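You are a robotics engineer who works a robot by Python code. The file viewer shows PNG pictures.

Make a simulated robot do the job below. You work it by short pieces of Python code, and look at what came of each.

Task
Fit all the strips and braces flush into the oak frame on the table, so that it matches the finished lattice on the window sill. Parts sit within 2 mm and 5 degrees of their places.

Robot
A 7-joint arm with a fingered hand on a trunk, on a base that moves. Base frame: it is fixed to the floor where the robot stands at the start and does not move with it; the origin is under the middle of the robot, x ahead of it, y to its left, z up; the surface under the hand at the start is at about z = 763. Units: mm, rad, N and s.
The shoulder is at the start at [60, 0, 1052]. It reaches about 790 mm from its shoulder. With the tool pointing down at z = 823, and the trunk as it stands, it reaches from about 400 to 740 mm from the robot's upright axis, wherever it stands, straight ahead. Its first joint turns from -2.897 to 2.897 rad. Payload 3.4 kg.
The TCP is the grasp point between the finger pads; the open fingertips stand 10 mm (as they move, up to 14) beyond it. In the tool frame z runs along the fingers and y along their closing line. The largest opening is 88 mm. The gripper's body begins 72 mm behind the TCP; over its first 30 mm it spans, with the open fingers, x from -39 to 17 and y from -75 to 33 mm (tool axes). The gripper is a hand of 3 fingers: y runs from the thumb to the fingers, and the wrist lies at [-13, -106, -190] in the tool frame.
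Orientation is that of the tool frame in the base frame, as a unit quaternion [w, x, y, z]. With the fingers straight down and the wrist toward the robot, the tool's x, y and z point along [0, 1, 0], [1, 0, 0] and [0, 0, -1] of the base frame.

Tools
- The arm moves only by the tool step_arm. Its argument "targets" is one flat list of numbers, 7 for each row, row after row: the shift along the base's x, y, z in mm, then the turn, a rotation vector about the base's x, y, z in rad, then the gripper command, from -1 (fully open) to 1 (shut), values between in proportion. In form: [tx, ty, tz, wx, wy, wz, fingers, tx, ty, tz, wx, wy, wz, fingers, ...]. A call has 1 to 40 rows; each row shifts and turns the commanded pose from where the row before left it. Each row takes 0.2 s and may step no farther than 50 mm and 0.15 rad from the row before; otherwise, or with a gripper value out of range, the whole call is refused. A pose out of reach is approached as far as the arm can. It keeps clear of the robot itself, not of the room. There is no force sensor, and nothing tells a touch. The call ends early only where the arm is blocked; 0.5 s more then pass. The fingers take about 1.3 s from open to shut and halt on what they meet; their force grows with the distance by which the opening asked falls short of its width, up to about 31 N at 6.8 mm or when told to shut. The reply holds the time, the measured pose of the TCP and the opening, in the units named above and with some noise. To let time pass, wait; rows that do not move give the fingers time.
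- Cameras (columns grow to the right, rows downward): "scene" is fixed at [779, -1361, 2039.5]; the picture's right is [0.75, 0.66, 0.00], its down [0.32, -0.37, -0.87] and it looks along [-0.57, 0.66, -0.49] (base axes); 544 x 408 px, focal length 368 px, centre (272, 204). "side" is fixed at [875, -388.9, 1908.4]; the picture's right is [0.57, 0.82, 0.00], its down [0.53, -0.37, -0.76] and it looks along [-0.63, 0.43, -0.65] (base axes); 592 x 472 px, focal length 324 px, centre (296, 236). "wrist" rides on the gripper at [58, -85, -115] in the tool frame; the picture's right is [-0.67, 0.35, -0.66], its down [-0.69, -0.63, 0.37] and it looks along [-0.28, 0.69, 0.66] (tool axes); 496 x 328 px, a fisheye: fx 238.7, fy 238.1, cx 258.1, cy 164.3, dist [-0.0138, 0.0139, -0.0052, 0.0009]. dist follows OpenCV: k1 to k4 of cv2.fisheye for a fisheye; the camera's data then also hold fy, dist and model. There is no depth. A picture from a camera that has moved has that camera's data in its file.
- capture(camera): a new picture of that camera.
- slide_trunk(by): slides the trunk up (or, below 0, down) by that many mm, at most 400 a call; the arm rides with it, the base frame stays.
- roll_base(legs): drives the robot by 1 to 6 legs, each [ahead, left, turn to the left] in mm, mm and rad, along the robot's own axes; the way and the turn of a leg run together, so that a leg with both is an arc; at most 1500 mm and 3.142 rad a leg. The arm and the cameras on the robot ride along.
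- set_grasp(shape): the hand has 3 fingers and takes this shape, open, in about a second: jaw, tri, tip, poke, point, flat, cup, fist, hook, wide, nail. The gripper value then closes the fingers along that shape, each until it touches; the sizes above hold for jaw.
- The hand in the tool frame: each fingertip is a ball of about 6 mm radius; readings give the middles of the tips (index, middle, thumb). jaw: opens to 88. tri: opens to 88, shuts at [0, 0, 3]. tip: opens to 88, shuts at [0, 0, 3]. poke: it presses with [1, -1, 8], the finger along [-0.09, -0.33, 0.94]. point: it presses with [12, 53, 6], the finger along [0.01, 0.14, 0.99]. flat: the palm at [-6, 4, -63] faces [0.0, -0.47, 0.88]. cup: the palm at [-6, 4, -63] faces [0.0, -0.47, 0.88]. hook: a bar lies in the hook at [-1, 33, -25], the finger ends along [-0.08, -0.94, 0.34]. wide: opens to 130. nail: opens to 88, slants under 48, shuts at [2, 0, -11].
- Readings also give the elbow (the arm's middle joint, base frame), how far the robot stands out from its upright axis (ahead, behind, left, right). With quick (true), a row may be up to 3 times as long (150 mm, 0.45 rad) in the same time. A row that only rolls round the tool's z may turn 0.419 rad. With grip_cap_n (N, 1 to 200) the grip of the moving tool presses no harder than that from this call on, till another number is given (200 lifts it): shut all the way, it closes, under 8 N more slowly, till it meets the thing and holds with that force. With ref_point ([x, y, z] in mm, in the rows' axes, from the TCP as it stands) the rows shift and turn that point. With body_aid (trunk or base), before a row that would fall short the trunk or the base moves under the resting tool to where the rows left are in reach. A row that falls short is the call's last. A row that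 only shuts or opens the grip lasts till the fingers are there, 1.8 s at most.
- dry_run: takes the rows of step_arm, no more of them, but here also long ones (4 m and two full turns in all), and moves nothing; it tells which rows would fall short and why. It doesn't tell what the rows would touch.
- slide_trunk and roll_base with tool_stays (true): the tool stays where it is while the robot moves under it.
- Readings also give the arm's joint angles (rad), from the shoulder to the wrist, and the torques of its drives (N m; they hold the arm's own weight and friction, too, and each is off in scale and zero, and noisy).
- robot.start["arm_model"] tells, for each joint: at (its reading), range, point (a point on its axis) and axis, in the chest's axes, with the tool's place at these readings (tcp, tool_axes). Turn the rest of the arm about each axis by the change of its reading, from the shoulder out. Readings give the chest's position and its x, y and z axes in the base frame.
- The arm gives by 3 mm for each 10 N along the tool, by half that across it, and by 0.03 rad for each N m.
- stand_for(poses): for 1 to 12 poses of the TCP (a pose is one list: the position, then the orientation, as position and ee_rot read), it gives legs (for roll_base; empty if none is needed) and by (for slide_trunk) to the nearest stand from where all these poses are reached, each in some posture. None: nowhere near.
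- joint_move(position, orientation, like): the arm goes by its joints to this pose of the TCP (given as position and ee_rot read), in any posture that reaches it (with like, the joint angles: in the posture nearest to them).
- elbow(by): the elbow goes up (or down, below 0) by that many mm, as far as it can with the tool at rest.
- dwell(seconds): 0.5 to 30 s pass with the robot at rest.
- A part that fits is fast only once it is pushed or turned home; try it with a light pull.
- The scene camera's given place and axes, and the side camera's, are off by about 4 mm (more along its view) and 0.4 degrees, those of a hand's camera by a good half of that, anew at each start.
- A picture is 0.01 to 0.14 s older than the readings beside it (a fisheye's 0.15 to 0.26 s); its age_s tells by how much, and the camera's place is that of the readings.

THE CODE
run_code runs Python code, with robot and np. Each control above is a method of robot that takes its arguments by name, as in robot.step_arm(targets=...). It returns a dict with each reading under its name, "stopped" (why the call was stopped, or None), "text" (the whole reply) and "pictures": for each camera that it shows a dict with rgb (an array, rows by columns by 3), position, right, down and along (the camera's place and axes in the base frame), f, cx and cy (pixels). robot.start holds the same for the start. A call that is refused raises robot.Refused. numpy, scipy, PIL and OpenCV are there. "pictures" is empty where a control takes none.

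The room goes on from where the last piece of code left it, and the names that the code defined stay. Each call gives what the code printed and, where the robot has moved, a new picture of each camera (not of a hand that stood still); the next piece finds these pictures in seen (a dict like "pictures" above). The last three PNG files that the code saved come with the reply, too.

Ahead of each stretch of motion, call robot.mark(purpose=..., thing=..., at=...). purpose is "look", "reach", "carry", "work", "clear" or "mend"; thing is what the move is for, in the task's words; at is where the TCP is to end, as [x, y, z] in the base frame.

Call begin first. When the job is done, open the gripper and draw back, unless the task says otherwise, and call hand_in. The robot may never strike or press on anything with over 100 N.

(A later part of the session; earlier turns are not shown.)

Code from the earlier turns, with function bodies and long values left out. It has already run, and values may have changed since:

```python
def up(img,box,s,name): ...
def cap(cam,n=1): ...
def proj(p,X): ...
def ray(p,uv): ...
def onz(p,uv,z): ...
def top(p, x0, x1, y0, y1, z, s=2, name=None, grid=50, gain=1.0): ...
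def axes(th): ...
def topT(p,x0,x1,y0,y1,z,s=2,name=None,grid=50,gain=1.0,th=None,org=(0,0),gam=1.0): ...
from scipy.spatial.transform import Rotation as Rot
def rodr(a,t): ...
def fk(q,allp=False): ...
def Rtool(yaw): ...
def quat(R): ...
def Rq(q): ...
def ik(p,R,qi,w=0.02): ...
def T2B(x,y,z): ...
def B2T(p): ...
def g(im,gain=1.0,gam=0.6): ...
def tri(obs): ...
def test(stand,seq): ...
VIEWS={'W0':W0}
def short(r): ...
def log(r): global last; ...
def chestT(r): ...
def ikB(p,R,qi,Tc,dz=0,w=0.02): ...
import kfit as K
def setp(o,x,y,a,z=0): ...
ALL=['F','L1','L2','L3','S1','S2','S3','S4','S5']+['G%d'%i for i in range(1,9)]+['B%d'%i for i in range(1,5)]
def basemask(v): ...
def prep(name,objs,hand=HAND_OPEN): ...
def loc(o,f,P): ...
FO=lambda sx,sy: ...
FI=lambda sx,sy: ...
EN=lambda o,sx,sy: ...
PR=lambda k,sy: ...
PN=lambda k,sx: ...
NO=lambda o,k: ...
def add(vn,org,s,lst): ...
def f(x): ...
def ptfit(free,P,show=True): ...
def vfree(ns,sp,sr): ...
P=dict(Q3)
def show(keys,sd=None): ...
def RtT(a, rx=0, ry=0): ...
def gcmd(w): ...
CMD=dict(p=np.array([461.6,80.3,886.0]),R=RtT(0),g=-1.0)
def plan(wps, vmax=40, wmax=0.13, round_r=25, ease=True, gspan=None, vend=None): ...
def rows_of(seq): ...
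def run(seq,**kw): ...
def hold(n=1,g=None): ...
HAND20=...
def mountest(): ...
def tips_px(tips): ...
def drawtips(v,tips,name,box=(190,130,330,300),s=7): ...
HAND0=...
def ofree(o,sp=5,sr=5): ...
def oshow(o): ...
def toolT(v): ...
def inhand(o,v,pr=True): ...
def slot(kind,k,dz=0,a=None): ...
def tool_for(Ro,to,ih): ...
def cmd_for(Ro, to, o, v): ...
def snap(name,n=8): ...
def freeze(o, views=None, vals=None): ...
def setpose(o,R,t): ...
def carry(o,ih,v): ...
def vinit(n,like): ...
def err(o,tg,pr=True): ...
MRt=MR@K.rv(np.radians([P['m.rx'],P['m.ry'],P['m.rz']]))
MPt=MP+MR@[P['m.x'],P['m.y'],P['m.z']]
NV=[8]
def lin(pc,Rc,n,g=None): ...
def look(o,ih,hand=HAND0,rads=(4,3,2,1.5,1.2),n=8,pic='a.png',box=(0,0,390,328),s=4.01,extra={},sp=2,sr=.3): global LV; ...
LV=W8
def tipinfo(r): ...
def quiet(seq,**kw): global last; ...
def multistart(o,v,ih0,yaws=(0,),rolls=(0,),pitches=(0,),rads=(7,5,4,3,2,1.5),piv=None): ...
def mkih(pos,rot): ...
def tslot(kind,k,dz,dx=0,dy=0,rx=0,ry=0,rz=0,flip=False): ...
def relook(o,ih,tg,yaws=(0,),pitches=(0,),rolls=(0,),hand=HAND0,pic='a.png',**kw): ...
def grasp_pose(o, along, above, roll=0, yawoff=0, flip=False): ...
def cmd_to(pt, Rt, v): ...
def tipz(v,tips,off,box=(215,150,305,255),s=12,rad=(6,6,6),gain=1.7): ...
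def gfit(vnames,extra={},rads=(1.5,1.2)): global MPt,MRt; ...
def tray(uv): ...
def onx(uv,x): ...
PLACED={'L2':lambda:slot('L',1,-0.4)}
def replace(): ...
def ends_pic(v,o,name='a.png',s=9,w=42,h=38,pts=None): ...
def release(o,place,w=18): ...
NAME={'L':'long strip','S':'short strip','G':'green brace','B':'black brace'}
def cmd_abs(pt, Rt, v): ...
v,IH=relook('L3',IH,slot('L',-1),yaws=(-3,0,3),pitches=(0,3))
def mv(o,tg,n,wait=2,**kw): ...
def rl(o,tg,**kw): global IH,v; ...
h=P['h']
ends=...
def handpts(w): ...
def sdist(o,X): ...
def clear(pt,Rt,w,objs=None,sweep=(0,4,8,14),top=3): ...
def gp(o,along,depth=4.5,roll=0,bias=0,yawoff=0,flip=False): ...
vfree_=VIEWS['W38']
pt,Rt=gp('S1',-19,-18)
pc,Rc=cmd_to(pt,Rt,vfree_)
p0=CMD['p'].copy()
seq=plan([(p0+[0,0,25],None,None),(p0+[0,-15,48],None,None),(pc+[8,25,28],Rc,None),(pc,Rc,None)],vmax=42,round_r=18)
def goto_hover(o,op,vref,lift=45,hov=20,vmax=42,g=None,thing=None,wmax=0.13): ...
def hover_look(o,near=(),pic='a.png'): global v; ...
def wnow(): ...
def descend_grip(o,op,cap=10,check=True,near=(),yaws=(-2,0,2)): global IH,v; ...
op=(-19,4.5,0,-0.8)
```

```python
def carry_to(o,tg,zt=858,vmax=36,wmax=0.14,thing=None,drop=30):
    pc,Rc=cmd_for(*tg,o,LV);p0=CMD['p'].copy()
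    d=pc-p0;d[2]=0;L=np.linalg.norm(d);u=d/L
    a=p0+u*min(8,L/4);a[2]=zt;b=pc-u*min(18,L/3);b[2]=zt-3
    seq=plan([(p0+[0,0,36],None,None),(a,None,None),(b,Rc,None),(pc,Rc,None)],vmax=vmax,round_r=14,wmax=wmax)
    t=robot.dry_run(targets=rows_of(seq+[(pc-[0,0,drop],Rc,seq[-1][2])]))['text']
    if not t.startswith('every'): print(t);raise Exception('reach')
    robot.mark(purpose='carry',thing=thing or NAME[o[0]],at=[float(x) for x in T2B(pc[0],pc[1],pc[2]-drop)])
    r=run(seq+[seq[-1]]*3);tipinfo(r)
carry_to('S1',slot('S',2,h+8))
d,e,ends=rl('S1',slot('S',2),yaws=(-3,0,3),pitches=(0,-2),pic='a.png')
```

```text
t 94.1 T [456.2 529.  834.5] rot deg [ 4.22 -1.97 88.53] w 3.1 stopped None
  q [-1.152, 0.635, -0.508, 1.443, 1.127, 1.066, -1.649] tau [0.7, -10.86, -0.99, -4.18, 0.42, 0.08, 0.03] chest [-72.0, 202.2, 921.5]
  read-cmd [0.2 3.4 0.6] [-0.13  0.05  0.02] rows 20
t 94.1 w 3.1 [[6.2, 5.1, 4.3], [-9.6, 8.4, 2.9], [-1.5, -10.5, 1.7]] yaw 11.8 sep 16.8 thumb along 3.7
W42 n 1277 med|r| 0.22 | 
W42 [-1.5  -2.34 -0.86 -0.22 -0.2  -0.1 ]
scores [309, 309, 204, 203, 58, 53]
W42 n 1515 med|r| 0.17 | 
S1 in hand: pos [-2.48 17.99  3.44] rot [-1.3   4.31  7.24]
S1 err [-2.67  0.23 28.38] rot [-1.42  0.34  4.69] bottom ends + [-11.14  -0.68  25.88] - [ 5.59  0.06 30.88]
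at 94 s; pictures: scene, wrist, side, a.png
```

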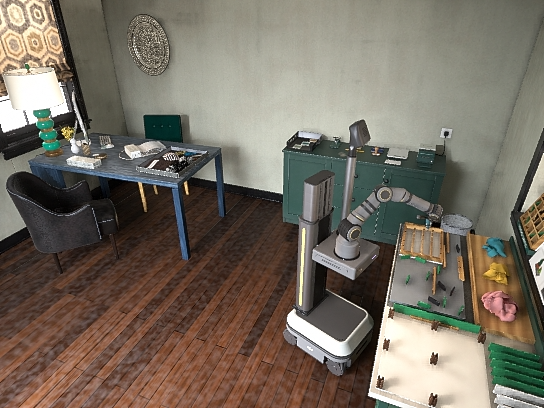

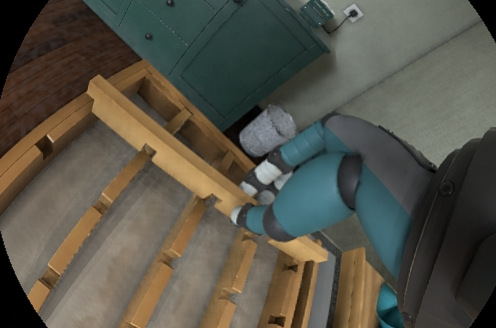

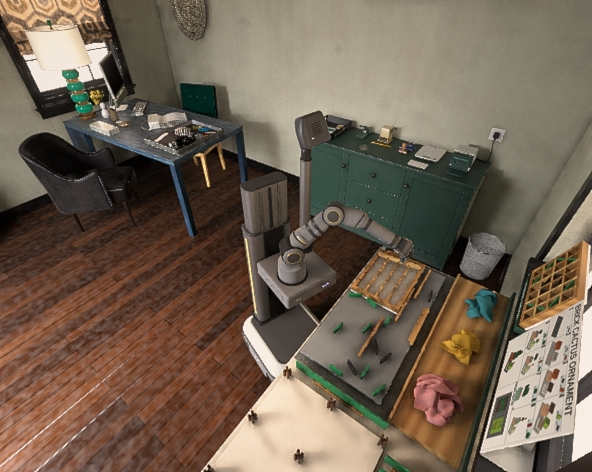

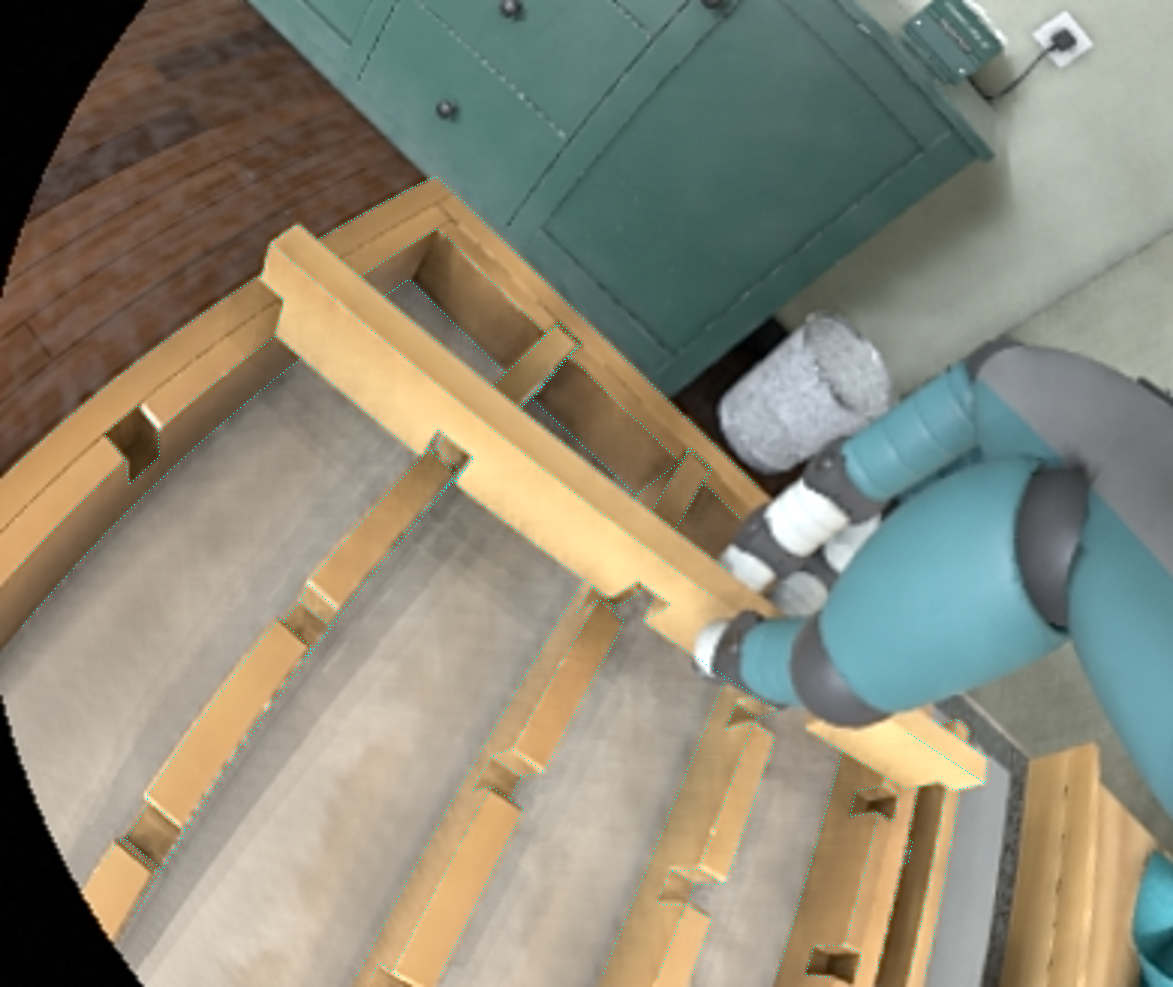

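```python
LX={o+'.'+k:(P[o+'.'+k],0.4) for o in ('L1','L2','L3') for k in 'xy'}
mv('S1',tslot('S',2,h+1.5),4)
d,e,ends=rl('S1',slot('S',2),yaws=(-2,0,2),pic='a.png',extra=LX);tipinfo(last)
for o,k in (('L2',1),('L1',0),('L3',-1)): err(o,slot('L',k))
```

```text
t 95.4 T [456.4 528.1 825.9] rot deg [ 5.04 -1.18 83.67] w 3.1 stopped None
  q [-1.162, 0.623, -0.508, 1.487, 1.152, 1.005, -1.604] tau [0.76, -10.31, -1.04, -4.52, 0.38, 0.02, 0.1] chest [-72.0, 202.2, 921.5]
  read-cmd [ 0.2  1.3 -2.2] [-0.06 -0.21 -0.1 ] rows 6
W43 n 1726 med|r| 0.16 | 
W43 [-1.45 -3.91  0.26 -0.02 -0.09  0.49]
scores [308, 308, 308]
W43 n 1726 med|r| 0.16 | 
S1 in hand: pos [-2.5  17.97  3.4 ] rot [-1.27  4.44  7.42]
S1 err [-1.01  0.   22.9 ] rot [-0.19 -0.14  0.57] bottom ends + [-1.98 -0.07 22.57] - [ 0.06 -0.06 23.24]
t 95.4 w 3.1 [[6.1, 4.5, 3.7], [-9.6, 8.4, 2.9], [-1.5, -10.5, 1.7]] yaw 14.0 sep 16.4 thumb along 4.3
L2 err [-0.08  0.51 -0.4 ] rot [ 0.  0. -0.] bottom ends + [-0.08  0.51 -0.4 ] - [-0.08  0.51 -0.4 ]
L1 err [ 0.22 -0.5  -0.4 ] rot [ 0.  0. -0.] bottom ends + [ 0.22 -0.5  -0.4 ] - [ 0.22 -0.5  -0.4 ]
L3 err [-0.46 -0.46 -0.4 ] rot [ 0.  0. -0.] bottom ends + [-0.46 -0.46 -0.4 ] - [-0.46 -0.46 -0.4 ]
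at 95 s; pictures: scene, wrist, side, a.png
```

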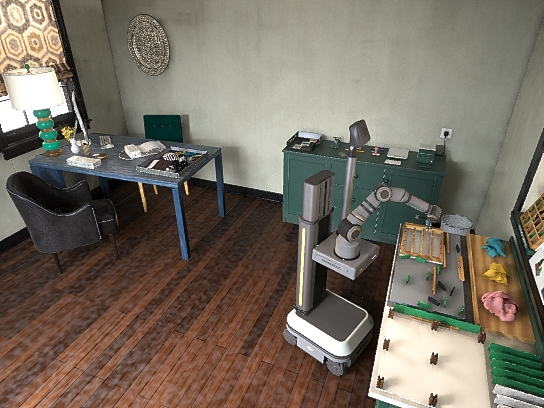

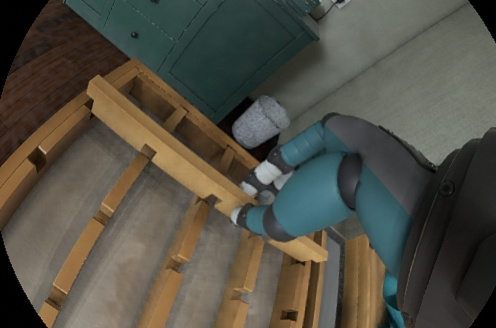

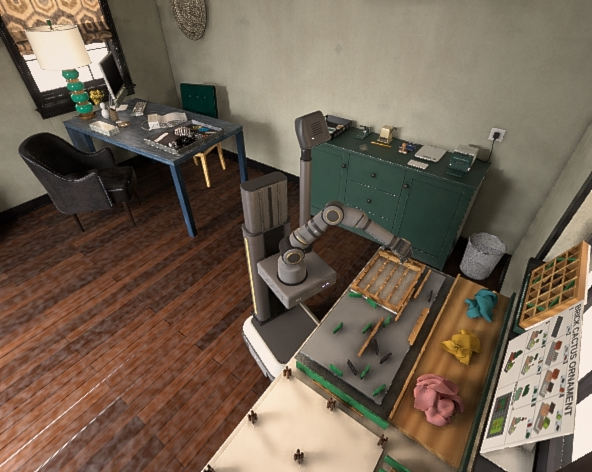

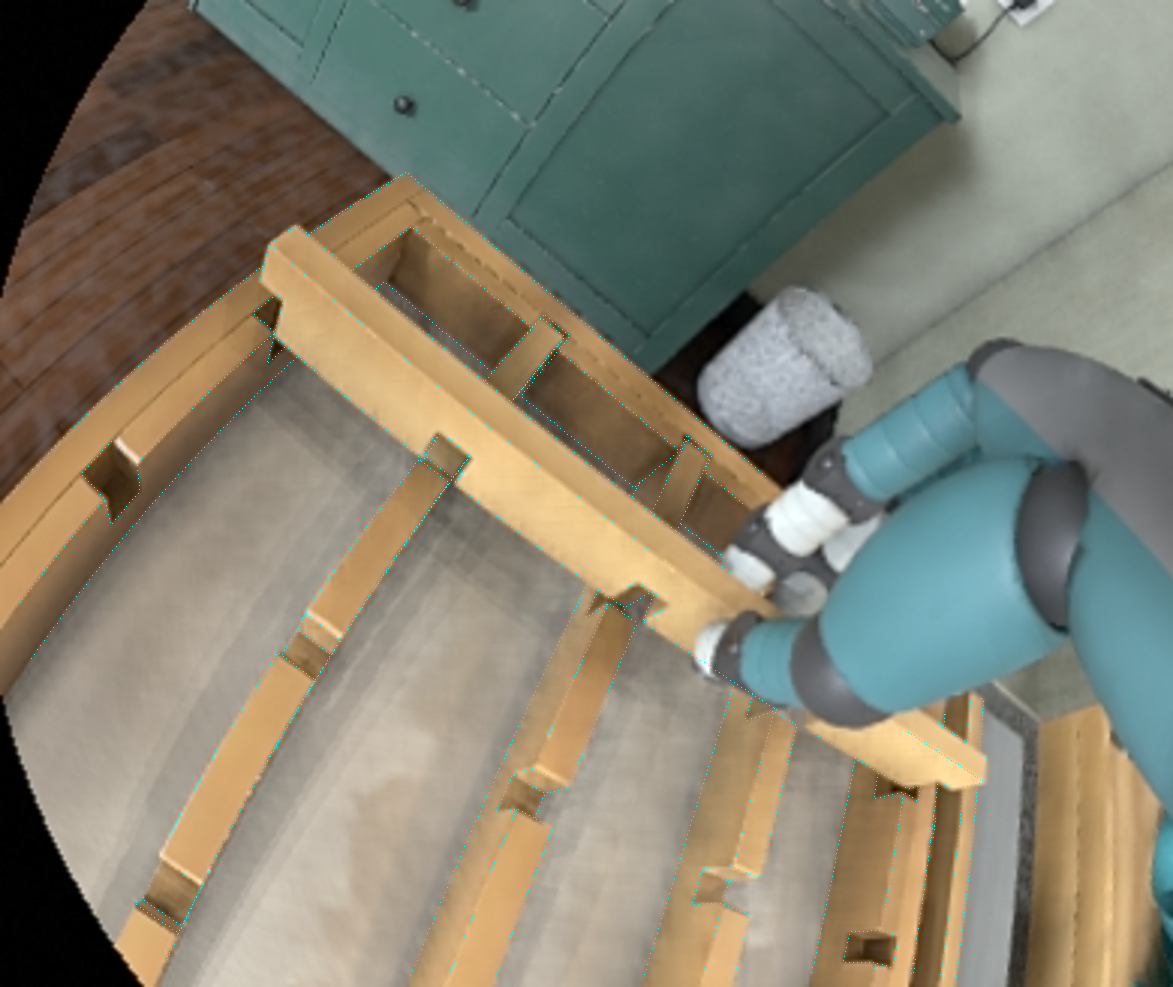

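```python
mv('S1',tslot('S',2,12.3),3)
d,e,ends=rl('S1',slot('S',2),yaws=(-2,0,2))
if d[2]<15 and max(abs(ends[0][0]),abs(ends[1][0]))<1.2:
    mv('S1',tslot('S',2,5),3,1)
    d,e,ends=rl('S1',slot('S',2),pitches=(-1.5,0,1.5))
    if max(ends[0][2],ends[1][2])<8.5:
        mv('S1',tslot('S',2,-1.7),2)
        d,e,ends=rl('S1',slot('S',2),pitches=(-1,0,1),pic='a.png')
```

```text
t 96.4 T [456.2 527.7 817.4] rot deg [ 4.84 -0.58 83.09] w 1.9 stopped None
  q [-1.159, 0.641, -0.497, 1.491, 1.161, 0.99, -1.607] tau [0.73, -9.89, -0.66, -4.43, 0.51, 0.13, 0.1] chest [-72.0, 202.1, 921.5]
  read-cmd [-0.1 -0.  -0. ] [-0.3   0.06 -0.09] rows 5
W44 n 1703 med|r| 0.16 | 
W44 [-1.59 -2.86  0.95 -0.03 -0.2   0.05]
scores [242, 241, 241]
W44 n 1705 med|r| 0.16 | 
S1 in hand: pos [-2.72 18.27  2.99] rot [-2.54  3.69  7.47]
S1 err [-0.08  0.27 13.31] rot [-1.18 -0.41 -0.28] bottom ends + [ 0.57 -0.2  11.21] - [-0.42 -0.15 15.42]
t 97.4 T [456.8 528.1 808.1] rot deg [ 5.24  0.38 83.55] w 1.8 stopped None
  q [-1.143, 0.668, -0.485, 1.475, 1.168, 1.002, -1.614] tau [1.31, -10.41, -1.03, -4.97, 0.55, 0.13, 0.0] chest [-72.0, 202.2, 921.5]
  read-cmd [ 0.4  0.3 -0.6] [ 0.11 -0.19  0.14] rows 4
W45 n 1586 med|r| 0.17 | 
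W45 [-2.28 -0.95  2.85 -0.34 -0.59 -0.43]
scores [211, 209, 209]
W45 n 1588 med|r| 0.17 | 
S1 in hand: pos [-2.21 19.12  2.24] rot [-1.54  3.41  7.08]
S1 err [0.77 0.86 5.43] rot [ 0.38 -0.42 -0.65] bottom ends + [2.08 1.   6.12] - [-0.22  1.02  4.74]
t 98.2 T [456.4 528.4 804.5] rot deg [ 4.62  0.37 84.13] w 2.0 stopped None
  q [-1.141, 0.681, -0.482, 1.468, 1.162, 1.0, -1.621] tau [1.41, -7.97, -1.63, -3.1, -0.05, -0.33, -0.08] chest [-72.5, 201.9, 921.6]
  read-cmd [-0.9  1.2  2.7] [ 0.02 -0.06  0.07] rows 4
W46 n 1413 med|r| 0.18 | 
W46 [-2.49 -2.66  0.39 -0.08 -0.14 -0.2 ]
scores [193, 193, 193]
W46 n 1543 med|r| 0.18 | 
S1 in hand: pos [-3.64 18.74  4.53] rot [-1.99  1.93  7.06]
S1 err [-1.04  0.42  0.84] rot [ 0.11 -1.67  0.05] bottom ends + [-0.5   0.46  1.05] - [-0.33  0.46  0.65]
at 98 s; pictures: scene, wrist, side, a.png
```

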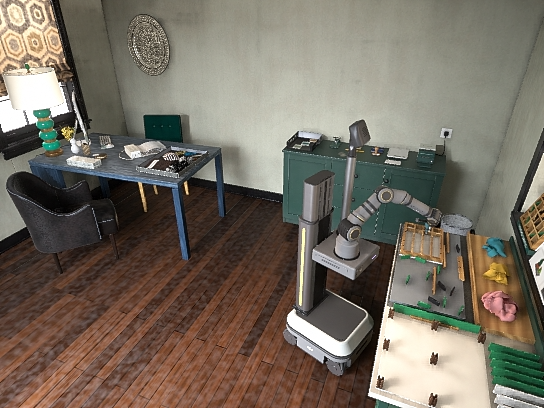

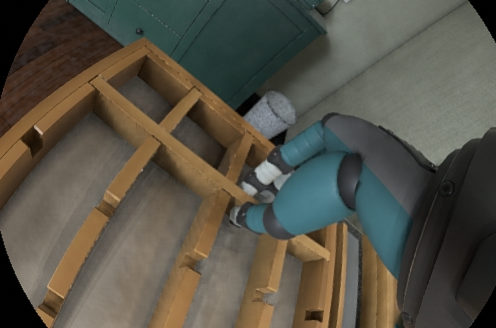

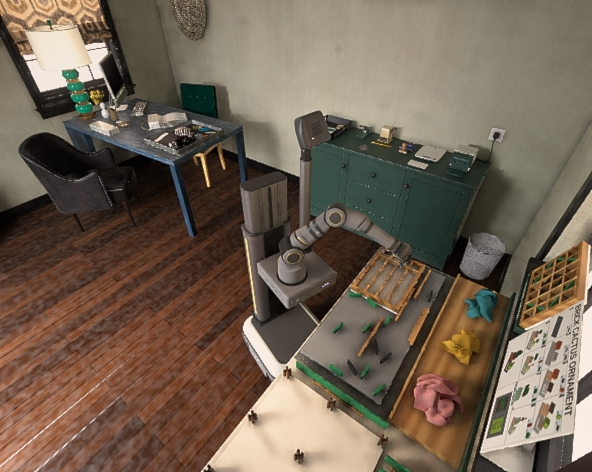

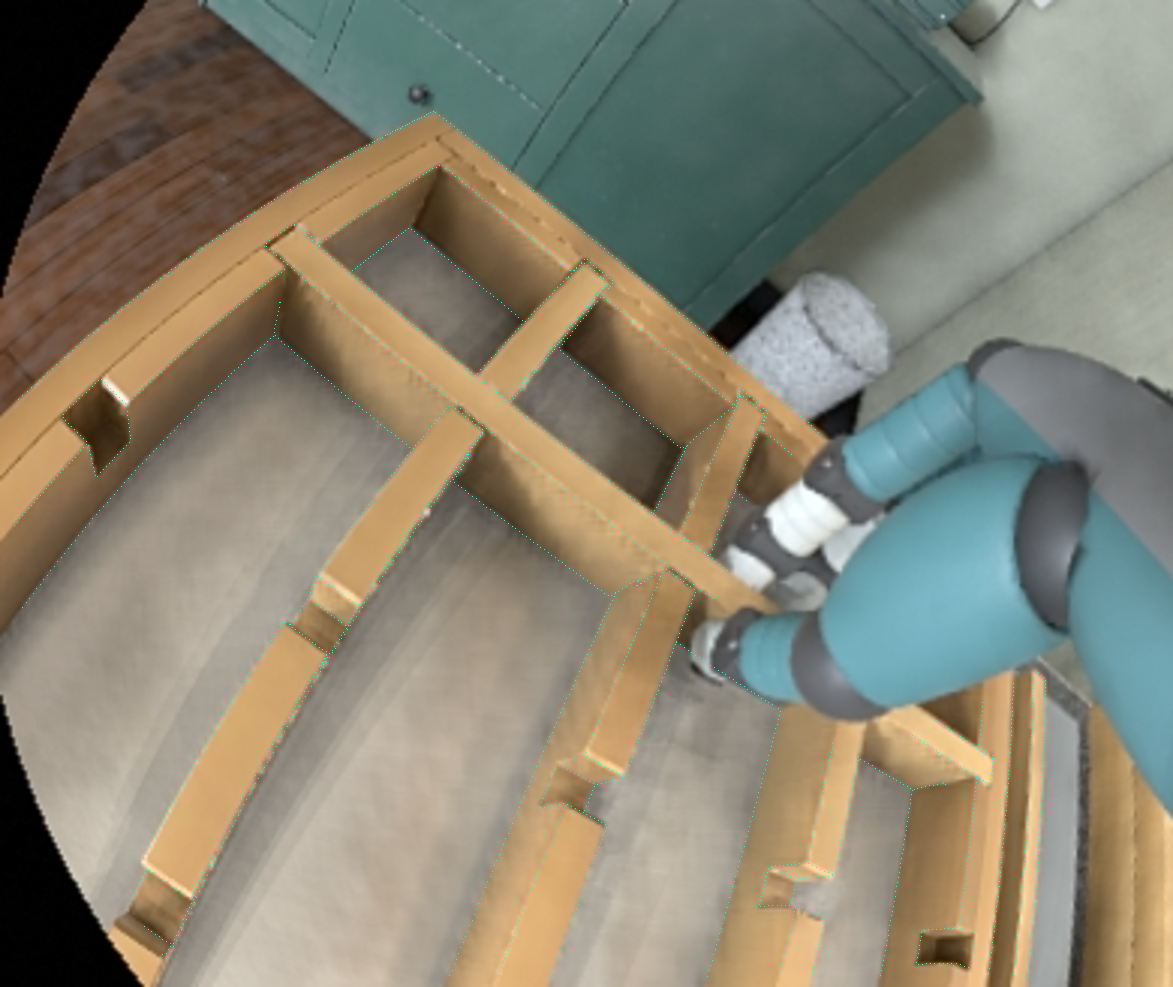

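```python
vfree_=VIEWS['W43']
release('S1',lambda:slot('S',2,-0.4),16)
seq=lin(CMD['p']+[0,0,24],CMD['R'],3);r=run(seq+[seq[-1]]*2);tipinfo(r)
LXA={o+'.'+k:(P[o+'.'+k],0.5) for o in ('L1','L2','L3','S1') for k in 'xyz'};LXA.update({'S1.rx':(0,.5),'S1.ry':(0,1.5)})
v=look(None,None,hand=HAND20,extra=LXA,s=4.01)
for o,tg in (('L2',slot('L',1)),('L1',slot('L',0)),('L3',slot('L',-1)),('S1',slot('S',2))): err(o,tg)
up(g(v['rgb'],1.2,.9),(60,50,260,230),7,'b.png')
```

```text
t 99.4 w 14.6 [[4.9, 13.9, 2.3], [-8.8, 14.1, 3.1], [-0.6, -15.5, 3.4]] yaw 0.8 sep 29.5 thumb along 1.8
t 100.5 T [456.3 528.9 824.4] rot deg [ 4.51  0.45 84.02] w 14.7 stopped None
  q [-1.173, 0.653, -0.529, 1.449, 1.141, 1.04, -1.573] tau [0.73, -10.93, -0.96, -4.42, 0.43, 0.2, 0.11] chest [-71.4, 202.1, 920.4]
  read-cmd [-1.1  1.7 -1.4] [-0.1  -0.03 -0.05] rows 5
t 100.5 w 14.7 [[5.0, 14.4, 5.0], [-8.8, 14.1, 3.1], [-0.6, -15.5, 3.4]] yaw -1.2 sep 29.8 thumb along 0.7
W47 n 1422 med|r| 0.15 | 
W47 [-2.11 -2.33 -2.18 -0.09  0.05 -0.01]
L2 err [ 0.15 -0.46 -0.12] rot [ 0.  0. -0.] bottom ends + [ 0.15 -0.46 -0.12] - [ 0.15 -0.46 -0.12]
L1 err [ 0.21 -0.46 -0.13] rot [ 0.  0. -0.] bottom ends + [ 0.21 -0.46 -0.13] - [ 0.21 -0.46 -0.13]
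L3 err [-0.02 -0.55 -0.09] rot [ 0.  0. -0.] bottom ends + [-0.02 -0.55 -0.09] - [-0.02 -0.55 -0.09]
S1 err [ 0.14 -0.28 -0.28] rot [0.13 0.17 0.  ] bottom ends + [ 0.08 -0.23 -0.04] - [ 0.08 -0.23 -0.51]
at 101 s; pictures: scene, wrist, side, a.png, b.png
```

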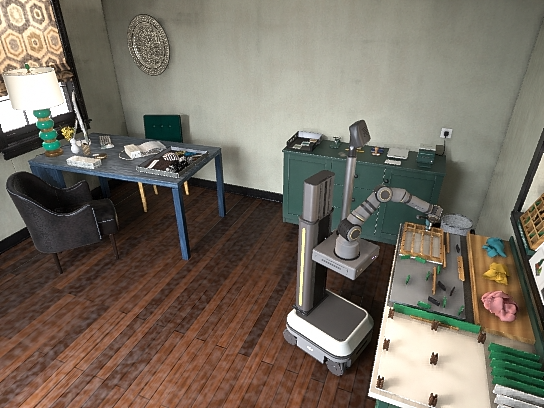

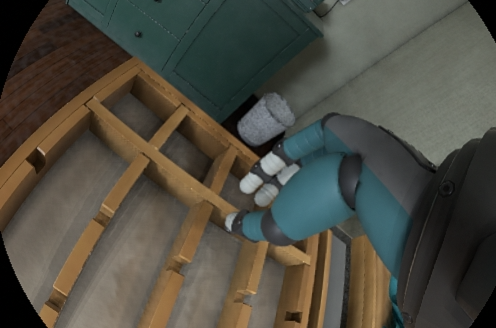

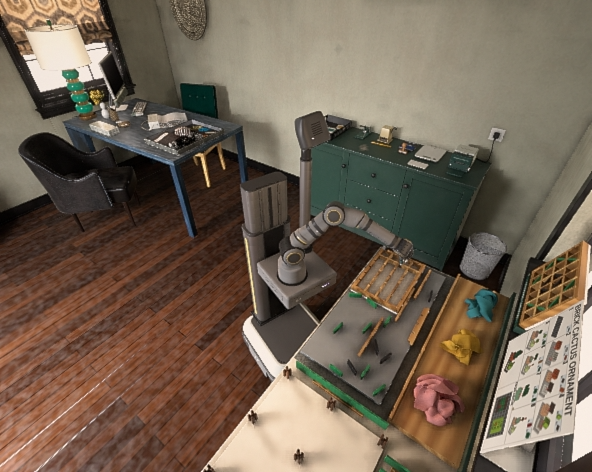

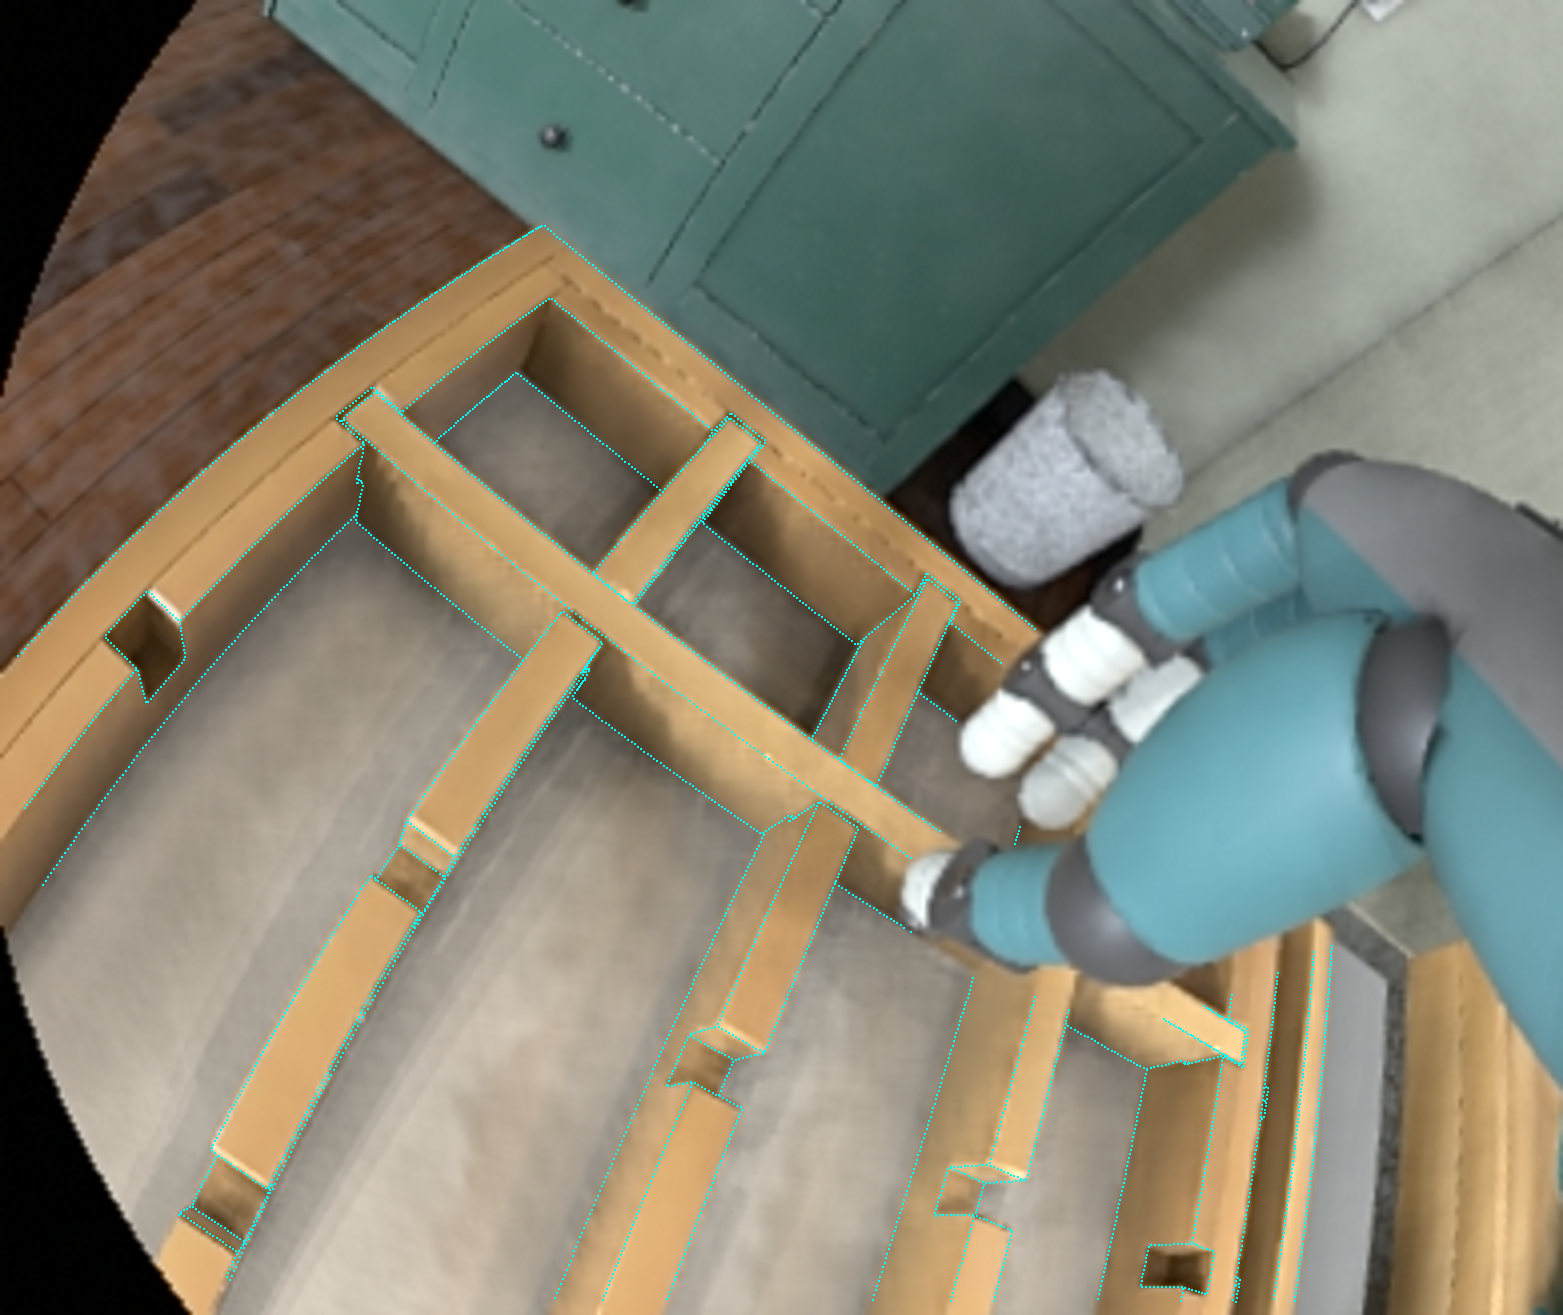

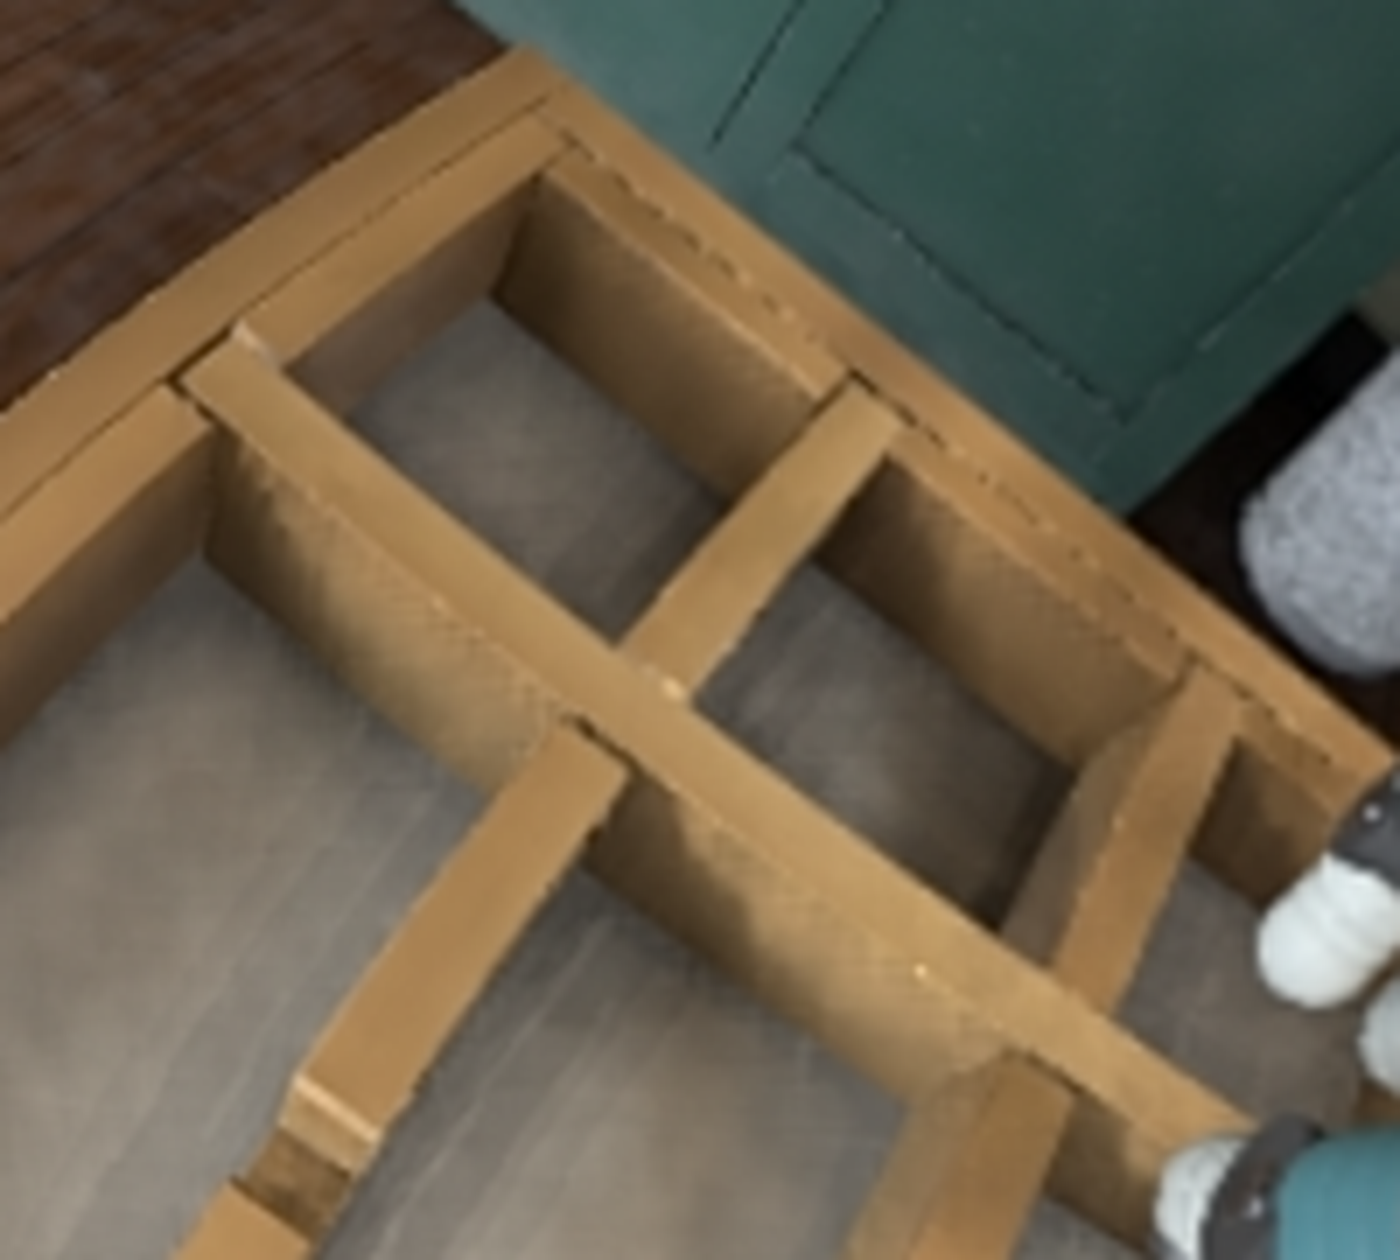

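```python
PLACED.update({'L2':lambda:tslot('L',1,-0.15,0.1,-0.45),'L1':lambda:tslot('L',0,-0.15,0.15,-0.45),'L3':lambda:tslot('L',-1,-0.15,0,-0.5),'S1':lambda:tslot('S',2,-0.2,-0.2,-0.1)});replace()
import itertools
def search(o,w,alongs,rolls=(-8,-4,0,4,8),biases=(-2,-1,0,1,2),depths=(4,),yaws=(0,),flips=(False,),n=6,objs=None):
    res=[];ob=objs or [q for q in ALL if q==o or q=='F' or np.hypot(P[q+'.x']-P[o+'.x'],P[q+'.y']-P[o+'.y'])<220]
    for op in itertools.product(alongs,depths,rolls,biases,yaws,flips):
        c=clear(*gp(o,*op),w,objs=ob,top=9);own=[x for x in c if x[1]==o][0][0];oth=[x for x in c if x[1]!=o][0]
        res.append((min(own+0.8,oth[0],5)-0.05*abs(op[2])-0.01*abs(op[0]),op,own,oth))
    res.sort(key=lambda x:-x[0])
    for x in res[:n]: print(o,x[1:],round(x[0],2))
search('S2',15,(-29,-25,22,26),n=5)
search('S4',15,(-19,),rolls=(0,4,8,12),n=3)
```

```text
S2 ((-29, 4, -8, -1, 0, False), 2.8, (3.8, 'B3', 'index')) 2.91
S2 ((22, 4, 8, 0, 0, False), 2.9, (3.5, 'G4', 'thumb')) 2.88
S2 ((-29, 4, -4, -1, 0, False), 2.7, (3.0, 'B3', 'index')) 2.51
S2 ((-29, 4, -8, 0, 0, False), 2.6, (3.1, 'B3', 'index')) 2.41
S2 ((22, 4, 4, 1, 0, False), 2.0, (3.2, 'G4', 'thumb')) 2.38
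S4 ((-19, 4, 12, 1, 0, False), 2.0, (3.1, 'F', 'thumb')) 2.01
S4 ((-19, 4, 12, 0, 0, False), 2.6, (2.2, 'F', 'thumb')) 1.41
S4 ((-19, 4, 8, 2, 0, False), 1.0, (2.4, 'F', 'thumb')) 1.21
at 101 s; pictures: none, as the robot has not moved
```

```python
op=(-28,4.5,-6,-1)
def vadj(v,off):
    # a stand-in view whose command offset is that typical of the target's yaw
    q=dict(v);q['cmd']=dict(v['cmd']);q['cmd']['p']=v['cmd']['p']+np.array(off);return q
def cmdoff(v):
    R,p=toolT(v);return v['cmd']['p']-p,np.degrees(Rot.from_matrix(v['cmd']['R']@R.T).as_rotvec())
for n in ('W20','W22','W23','W28','W33','W36','W37','W40','W42','W43','W44','W47'): print(n,*[np.round(x,1) for x in cmdoff(VIEWS[n])],np.round(toolT(VIEWS[n])[1]))
goto_hover('S2',op,VIEWS['W40'],lift=25,g=gcmd(13.5))
hover_look('S2',('B3','G4'),pic='a.png');print(wnow(),clear(*gp('S2',*op),wnow()))
```

```text
W20 [0.5 0.8 0.4] [-0.3 -0.   0.1] [413.  96. 826.]
W22 [ 0.4 -0.1  2. ] [ 0.1 -0.1  0.3] [438. 452. 840.]
W23 [-0.5 -0.   1.2] [-0.2 -0.1 -0.1] [440. 452. 828.]
W28 [ 0.7 -1.1  0.2] [ 0.  -0.4  0.1] [610. 393. 821.]
W33 [-0.9 -1.6 -0.3] [ 0.1 -0.2  0.1] [594. 266. 818.]
W36 [-0.7  0.9  1.2] [0.2 0.1 0.1] [390. 440. 836.]
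W37 [-0.2  0.2 -0. ] [-0.3  0.  -0.1] [389. 442. 827.]
W40 [-0.8  0.2  1.3] [-0.1  0.1 -0. ] [359.  67. 818.]
W42 [0.2 0.1 0.8] [0.3 0.  0.1] [456. 526. 833.]
W43 [0.2 1.  0.8] [ 0.1  0.2 -0.2] [456. 526. 827.]
W44 [ 0.1  1.  -0.6] [0.3 0.1 0. ] [456. 527. 818.]
W47 [0.9 0.1 2. ] [ 0.2 -0.1  0. ] [456. 527. 824.]
t 104.9 T [514.8  72.1 820.9] rot deg [ 1.6  -5.41  0.67] w 13.0 stopped None
  q [-0.754, 0.401, -0.929, 1.972, 1.358, 0.56, -1.44] tau [0.64, -6.1, -1.24, -4.4, 0.41, -0.02, 0.11] chest [-71.4, 201.3, 921.5]
  read-cmd [-0.   0.4 -0.3] [-0.13  0.23 -0.08] rows 18
t 104.9 w 13.0 [[5.0, 13.2, 4.1], [-9.1, 13.1, 3.0], [0.1, -14.1, 3.6]] yaw -0.4 sep 27.3 thumb along 2.0
W48 n 838 med|r| 0.19 | 
W48 [ 1.07  1.44 -0.61 -1.19  0.9   0.15]
S2 {'x': 514.46, 'y': 99.55, 'z': 0, 'a': 1.82, 'rx': 0.0, 'ry': 0.0}
B3 {'x': 550.44, 'y': 72.07, 'z': 0, 'a': 38.37, 'rx': 0.0, 'ry': 0.0}
G4 {'x': 484.18, 'y': 125.41, 'z': 0, 'a': -7.03, 'rx': 0.0, 'ry': 0.0}
15.25 [(1.8, 'B3', 'index'), (2.9, 'S2', 'index'), (20.8, 'G4', 'thumb')]
at 105 s; pictures: scene, wrist, side, a.png
```

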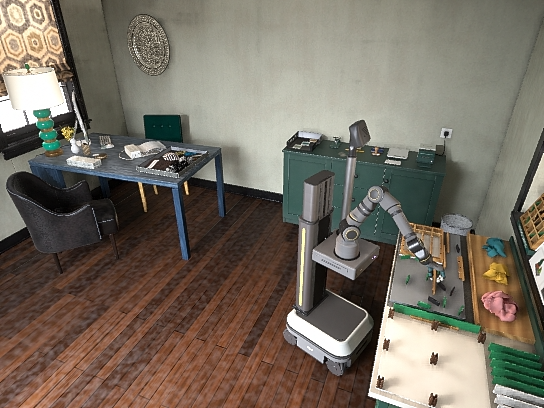

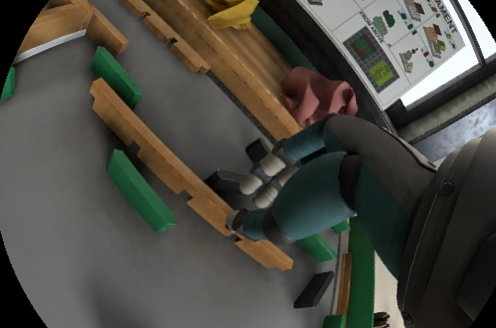

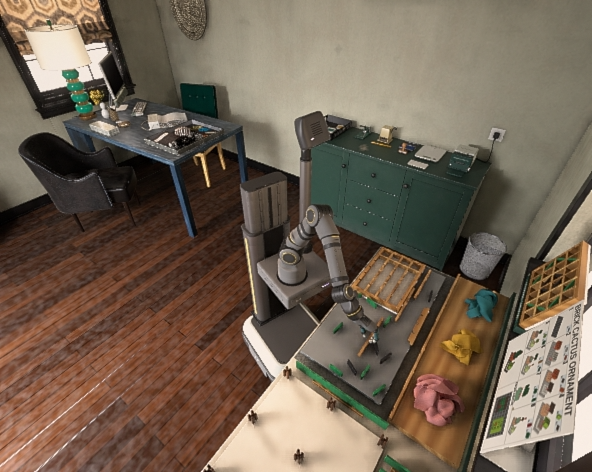

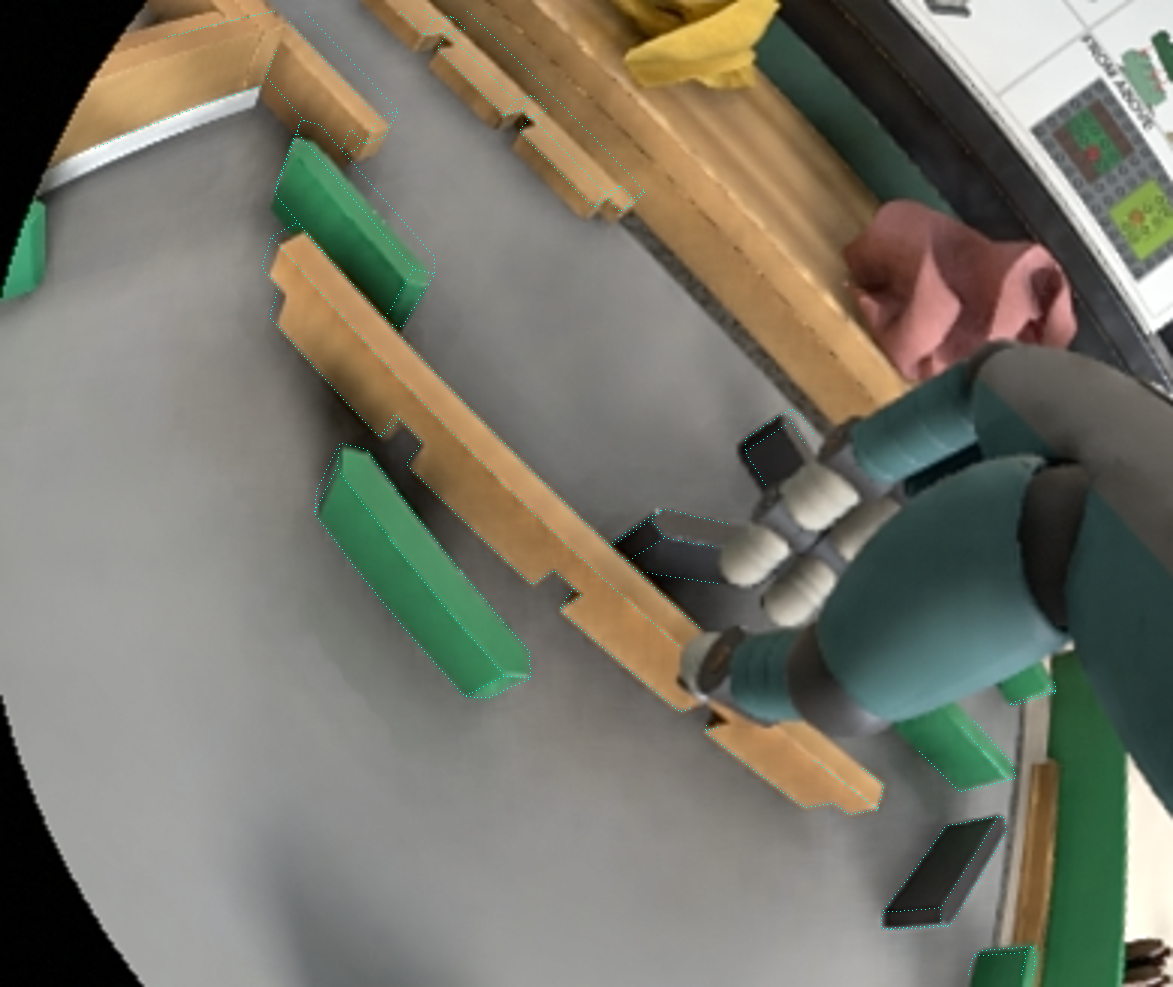

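```python
def score(v,objs=None):
    S=K.samples(v,P,objs or v['objs'])
    if not S: return 0
    S=K.measure(v,S,1.5);return sum((s['w']*np.exp(-.5*(s['off']/.35)**2)).sum() for s in S)
def set_view_from_tool(v,Rt,pt):
    n=v['name']
    for a in ('x','y','z','rx','ry','rz'): P[n+'.'+a]=0.
    R,c=K.cam(v,P);Rw=Rt@MRt;cw=pt+Rt@MPt;w=np.degrees(Rot.from_matrix(Rw@R.T).as_rotvec())
    for a,x in zip(('x','y','z','rx','ry','rz'),np.r_[cw-c,w]): P[n+'.'+a]=float(x)
def fitview(v,o=None,ih=None,starts=((0,0,0),)):
    n=v['name'];static=[q for q in v['objs'] if q!=o];res=[];keys=list(vfree([n],1,1))
    for k in keys:P[k]=0.
    R1,p1=toolT(v);c=v['cmd']
    inits=[(c['R'],c['p']-[0,0,.7]),(R1,p1),(R1,(p1+c['p'])/2)]
    for Rt,pt in inits:
        set_view_from_tool(v,Rt,pt)
        if o: carry(o,ih,v)
        K.fit([v],P,vfree([n],1.5,.2),rads=(3,2.2,1.6,1.2),only=static,verbose=False)
        res.append((score(v,static),{k:P[k] for k in keys}))
    res.sort(key=lambda x:-x[0]);P.update(res[0][1]);print(n,'view scores',[round(x[0]) for x in res],'cmd-true',*[np.round(x,1) for x in cmdoff(v)])
def look(o,ih,hand=HAND0,n=8,pic='a.png',box=(0,0,390,328),s=3.01,extra={},**kw):
    global LV
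    NV[0]+=1;nm='W%d'%NV[0]
    if o: freeze(o,[v for v in VIEWS.values() if o in v.get('objs',[])])
    v=snap(nm,n);prep(nm,ALL,hand);fitview(v,o,ih);LV=v
    if o:
        carry(o,ih,v);K.fit([v],P,ofree(o),rads=(4,3,2,1.5,1.2),only=[o],verbose=False)
    if extra: K.fit([v],P,{**vfree([nm],1,.15),**extra},rads=(2,1.5,1.2))
    if pic:K.overlay(v,P,pic,box,s)
    return v
P.update({'S2.x':516.2,'S2.y':99.5,'S2.a':.8,'B3.x':552.8,'B3.y':71.6,'B3.a':38.1,'G4.x':485.3,'G4.y':125.5,'G4.a':-8})
hover_look('S2',('B3','G4'),pic='a.png');print(wnow(),clear(*gp('S2',*op),wnow()))
```

```text
W49 view scores [782, 782, 782] cmd-true [ 0.7  0.2 -0.5] [ 0.  -0.2  0.1]
W49 n 1053 med|r| 0.11 | 
S2 {'x': 516.25, 'y': 99.41, 'z': 0, 'a': 0.87, 'rx': 0.0, 'ry': 0.0}
B3 {'x': 552.63, 'y': 71.74, 'z': 0, 'a': 37.97, 'rx': 0.0, 'ry': 0.0}
G4 {'x': 485.32, 'y': 125.45, 'z': 0, 'a': -7.81, 'rx': 0.0, 'ry': 0.0}
15.25 [(2.5, 'B3', 'index'), (2.9, 'S2', 'index'), (20.8, 'G4', 'thumb')]
at 105 s; pictures: a.png
```

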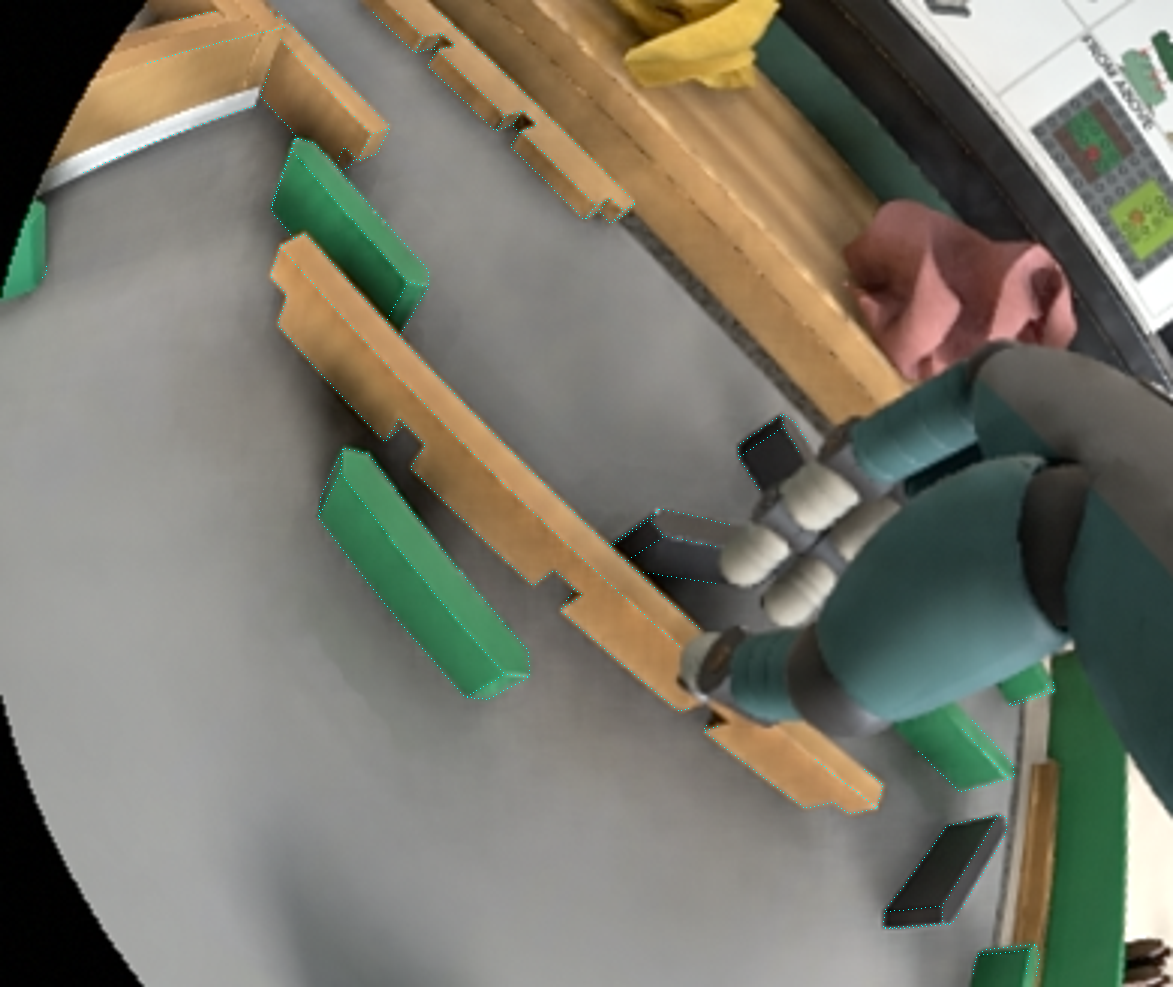

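```python
op=(-28.5,4.5,-6,-1,-1)
descend_grip('S2',op)
K.fit([v],P,{q+'.'+k:1 for q in ('B3','G4','G3') for k in ('x','y','a')},rads=(2,1.5),only=['B3','G4','G3']);oshow('B3');oshow('G4');oshow('G3')
```

```text
clearance [(2.8, 'S2', 'middle'), (2.9, 'B3', 'index'), (20.9, 'G4', 'thumb')]
t 106.3 T [515.4  69.8 792.6] rot deg [ 1.65 -5.73 -0.16] w 13.0 stopped None
  q [-0.689, 0.454, -0.853, 1.998, 1.527, 0.534, -1.588] tau [0.34, -7.57, -1.41, -3.93, 0.36, 0.07, 0.09] chest [-71.4, 201.3, 921.5]
  read-cmd [-1.  -1.3 -2.3] [-0.19  0.21 -0.05] rows 5
t 107.7 w 3.0 [[4.7, 7.4, 3.3], [-9.2, 7.8, 3.2], [-0.5, -7.9, 3.7]] yaw 1.6 sep 15.4 thumb along 2.2
W50 view scores [502, 500, 500] cmd-true [ 0.5 -0.9  0.7] [-0.1 -0.1 -0. ]
scores [312, 312, 312]
W50 n 1046 med|r| 0.10 | 
S2 in hand: pos [ 0.59 26.71  7.42] rot [0.99 3.32 1.81]
S2 {'x': 515.67, 'y': 98.82, 'z': 1.77, 'a': 1.77, 'rx': 0.9, 'ry': -2.78}
W50 n 301 med|r| 0.12 | 
B3 {'x': 552.96, 'y': 71.38, 'z': 0, 'a': 37.91, 'rx': 0.0, 'ry': 0.0}
G4 {'x': 485.33, 'y': 125.47, 'z': 0, 'a': -7.89, 'rx': 0.0, 'ry': 0.0}
G3 {'x': 535.94, 'y': 201.85, 'z': 0, 'a': -0.3, 'rx': 0.0, 'ry': 0.0}
at 108 s; pictures: scene, wrist, side, a.png
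```

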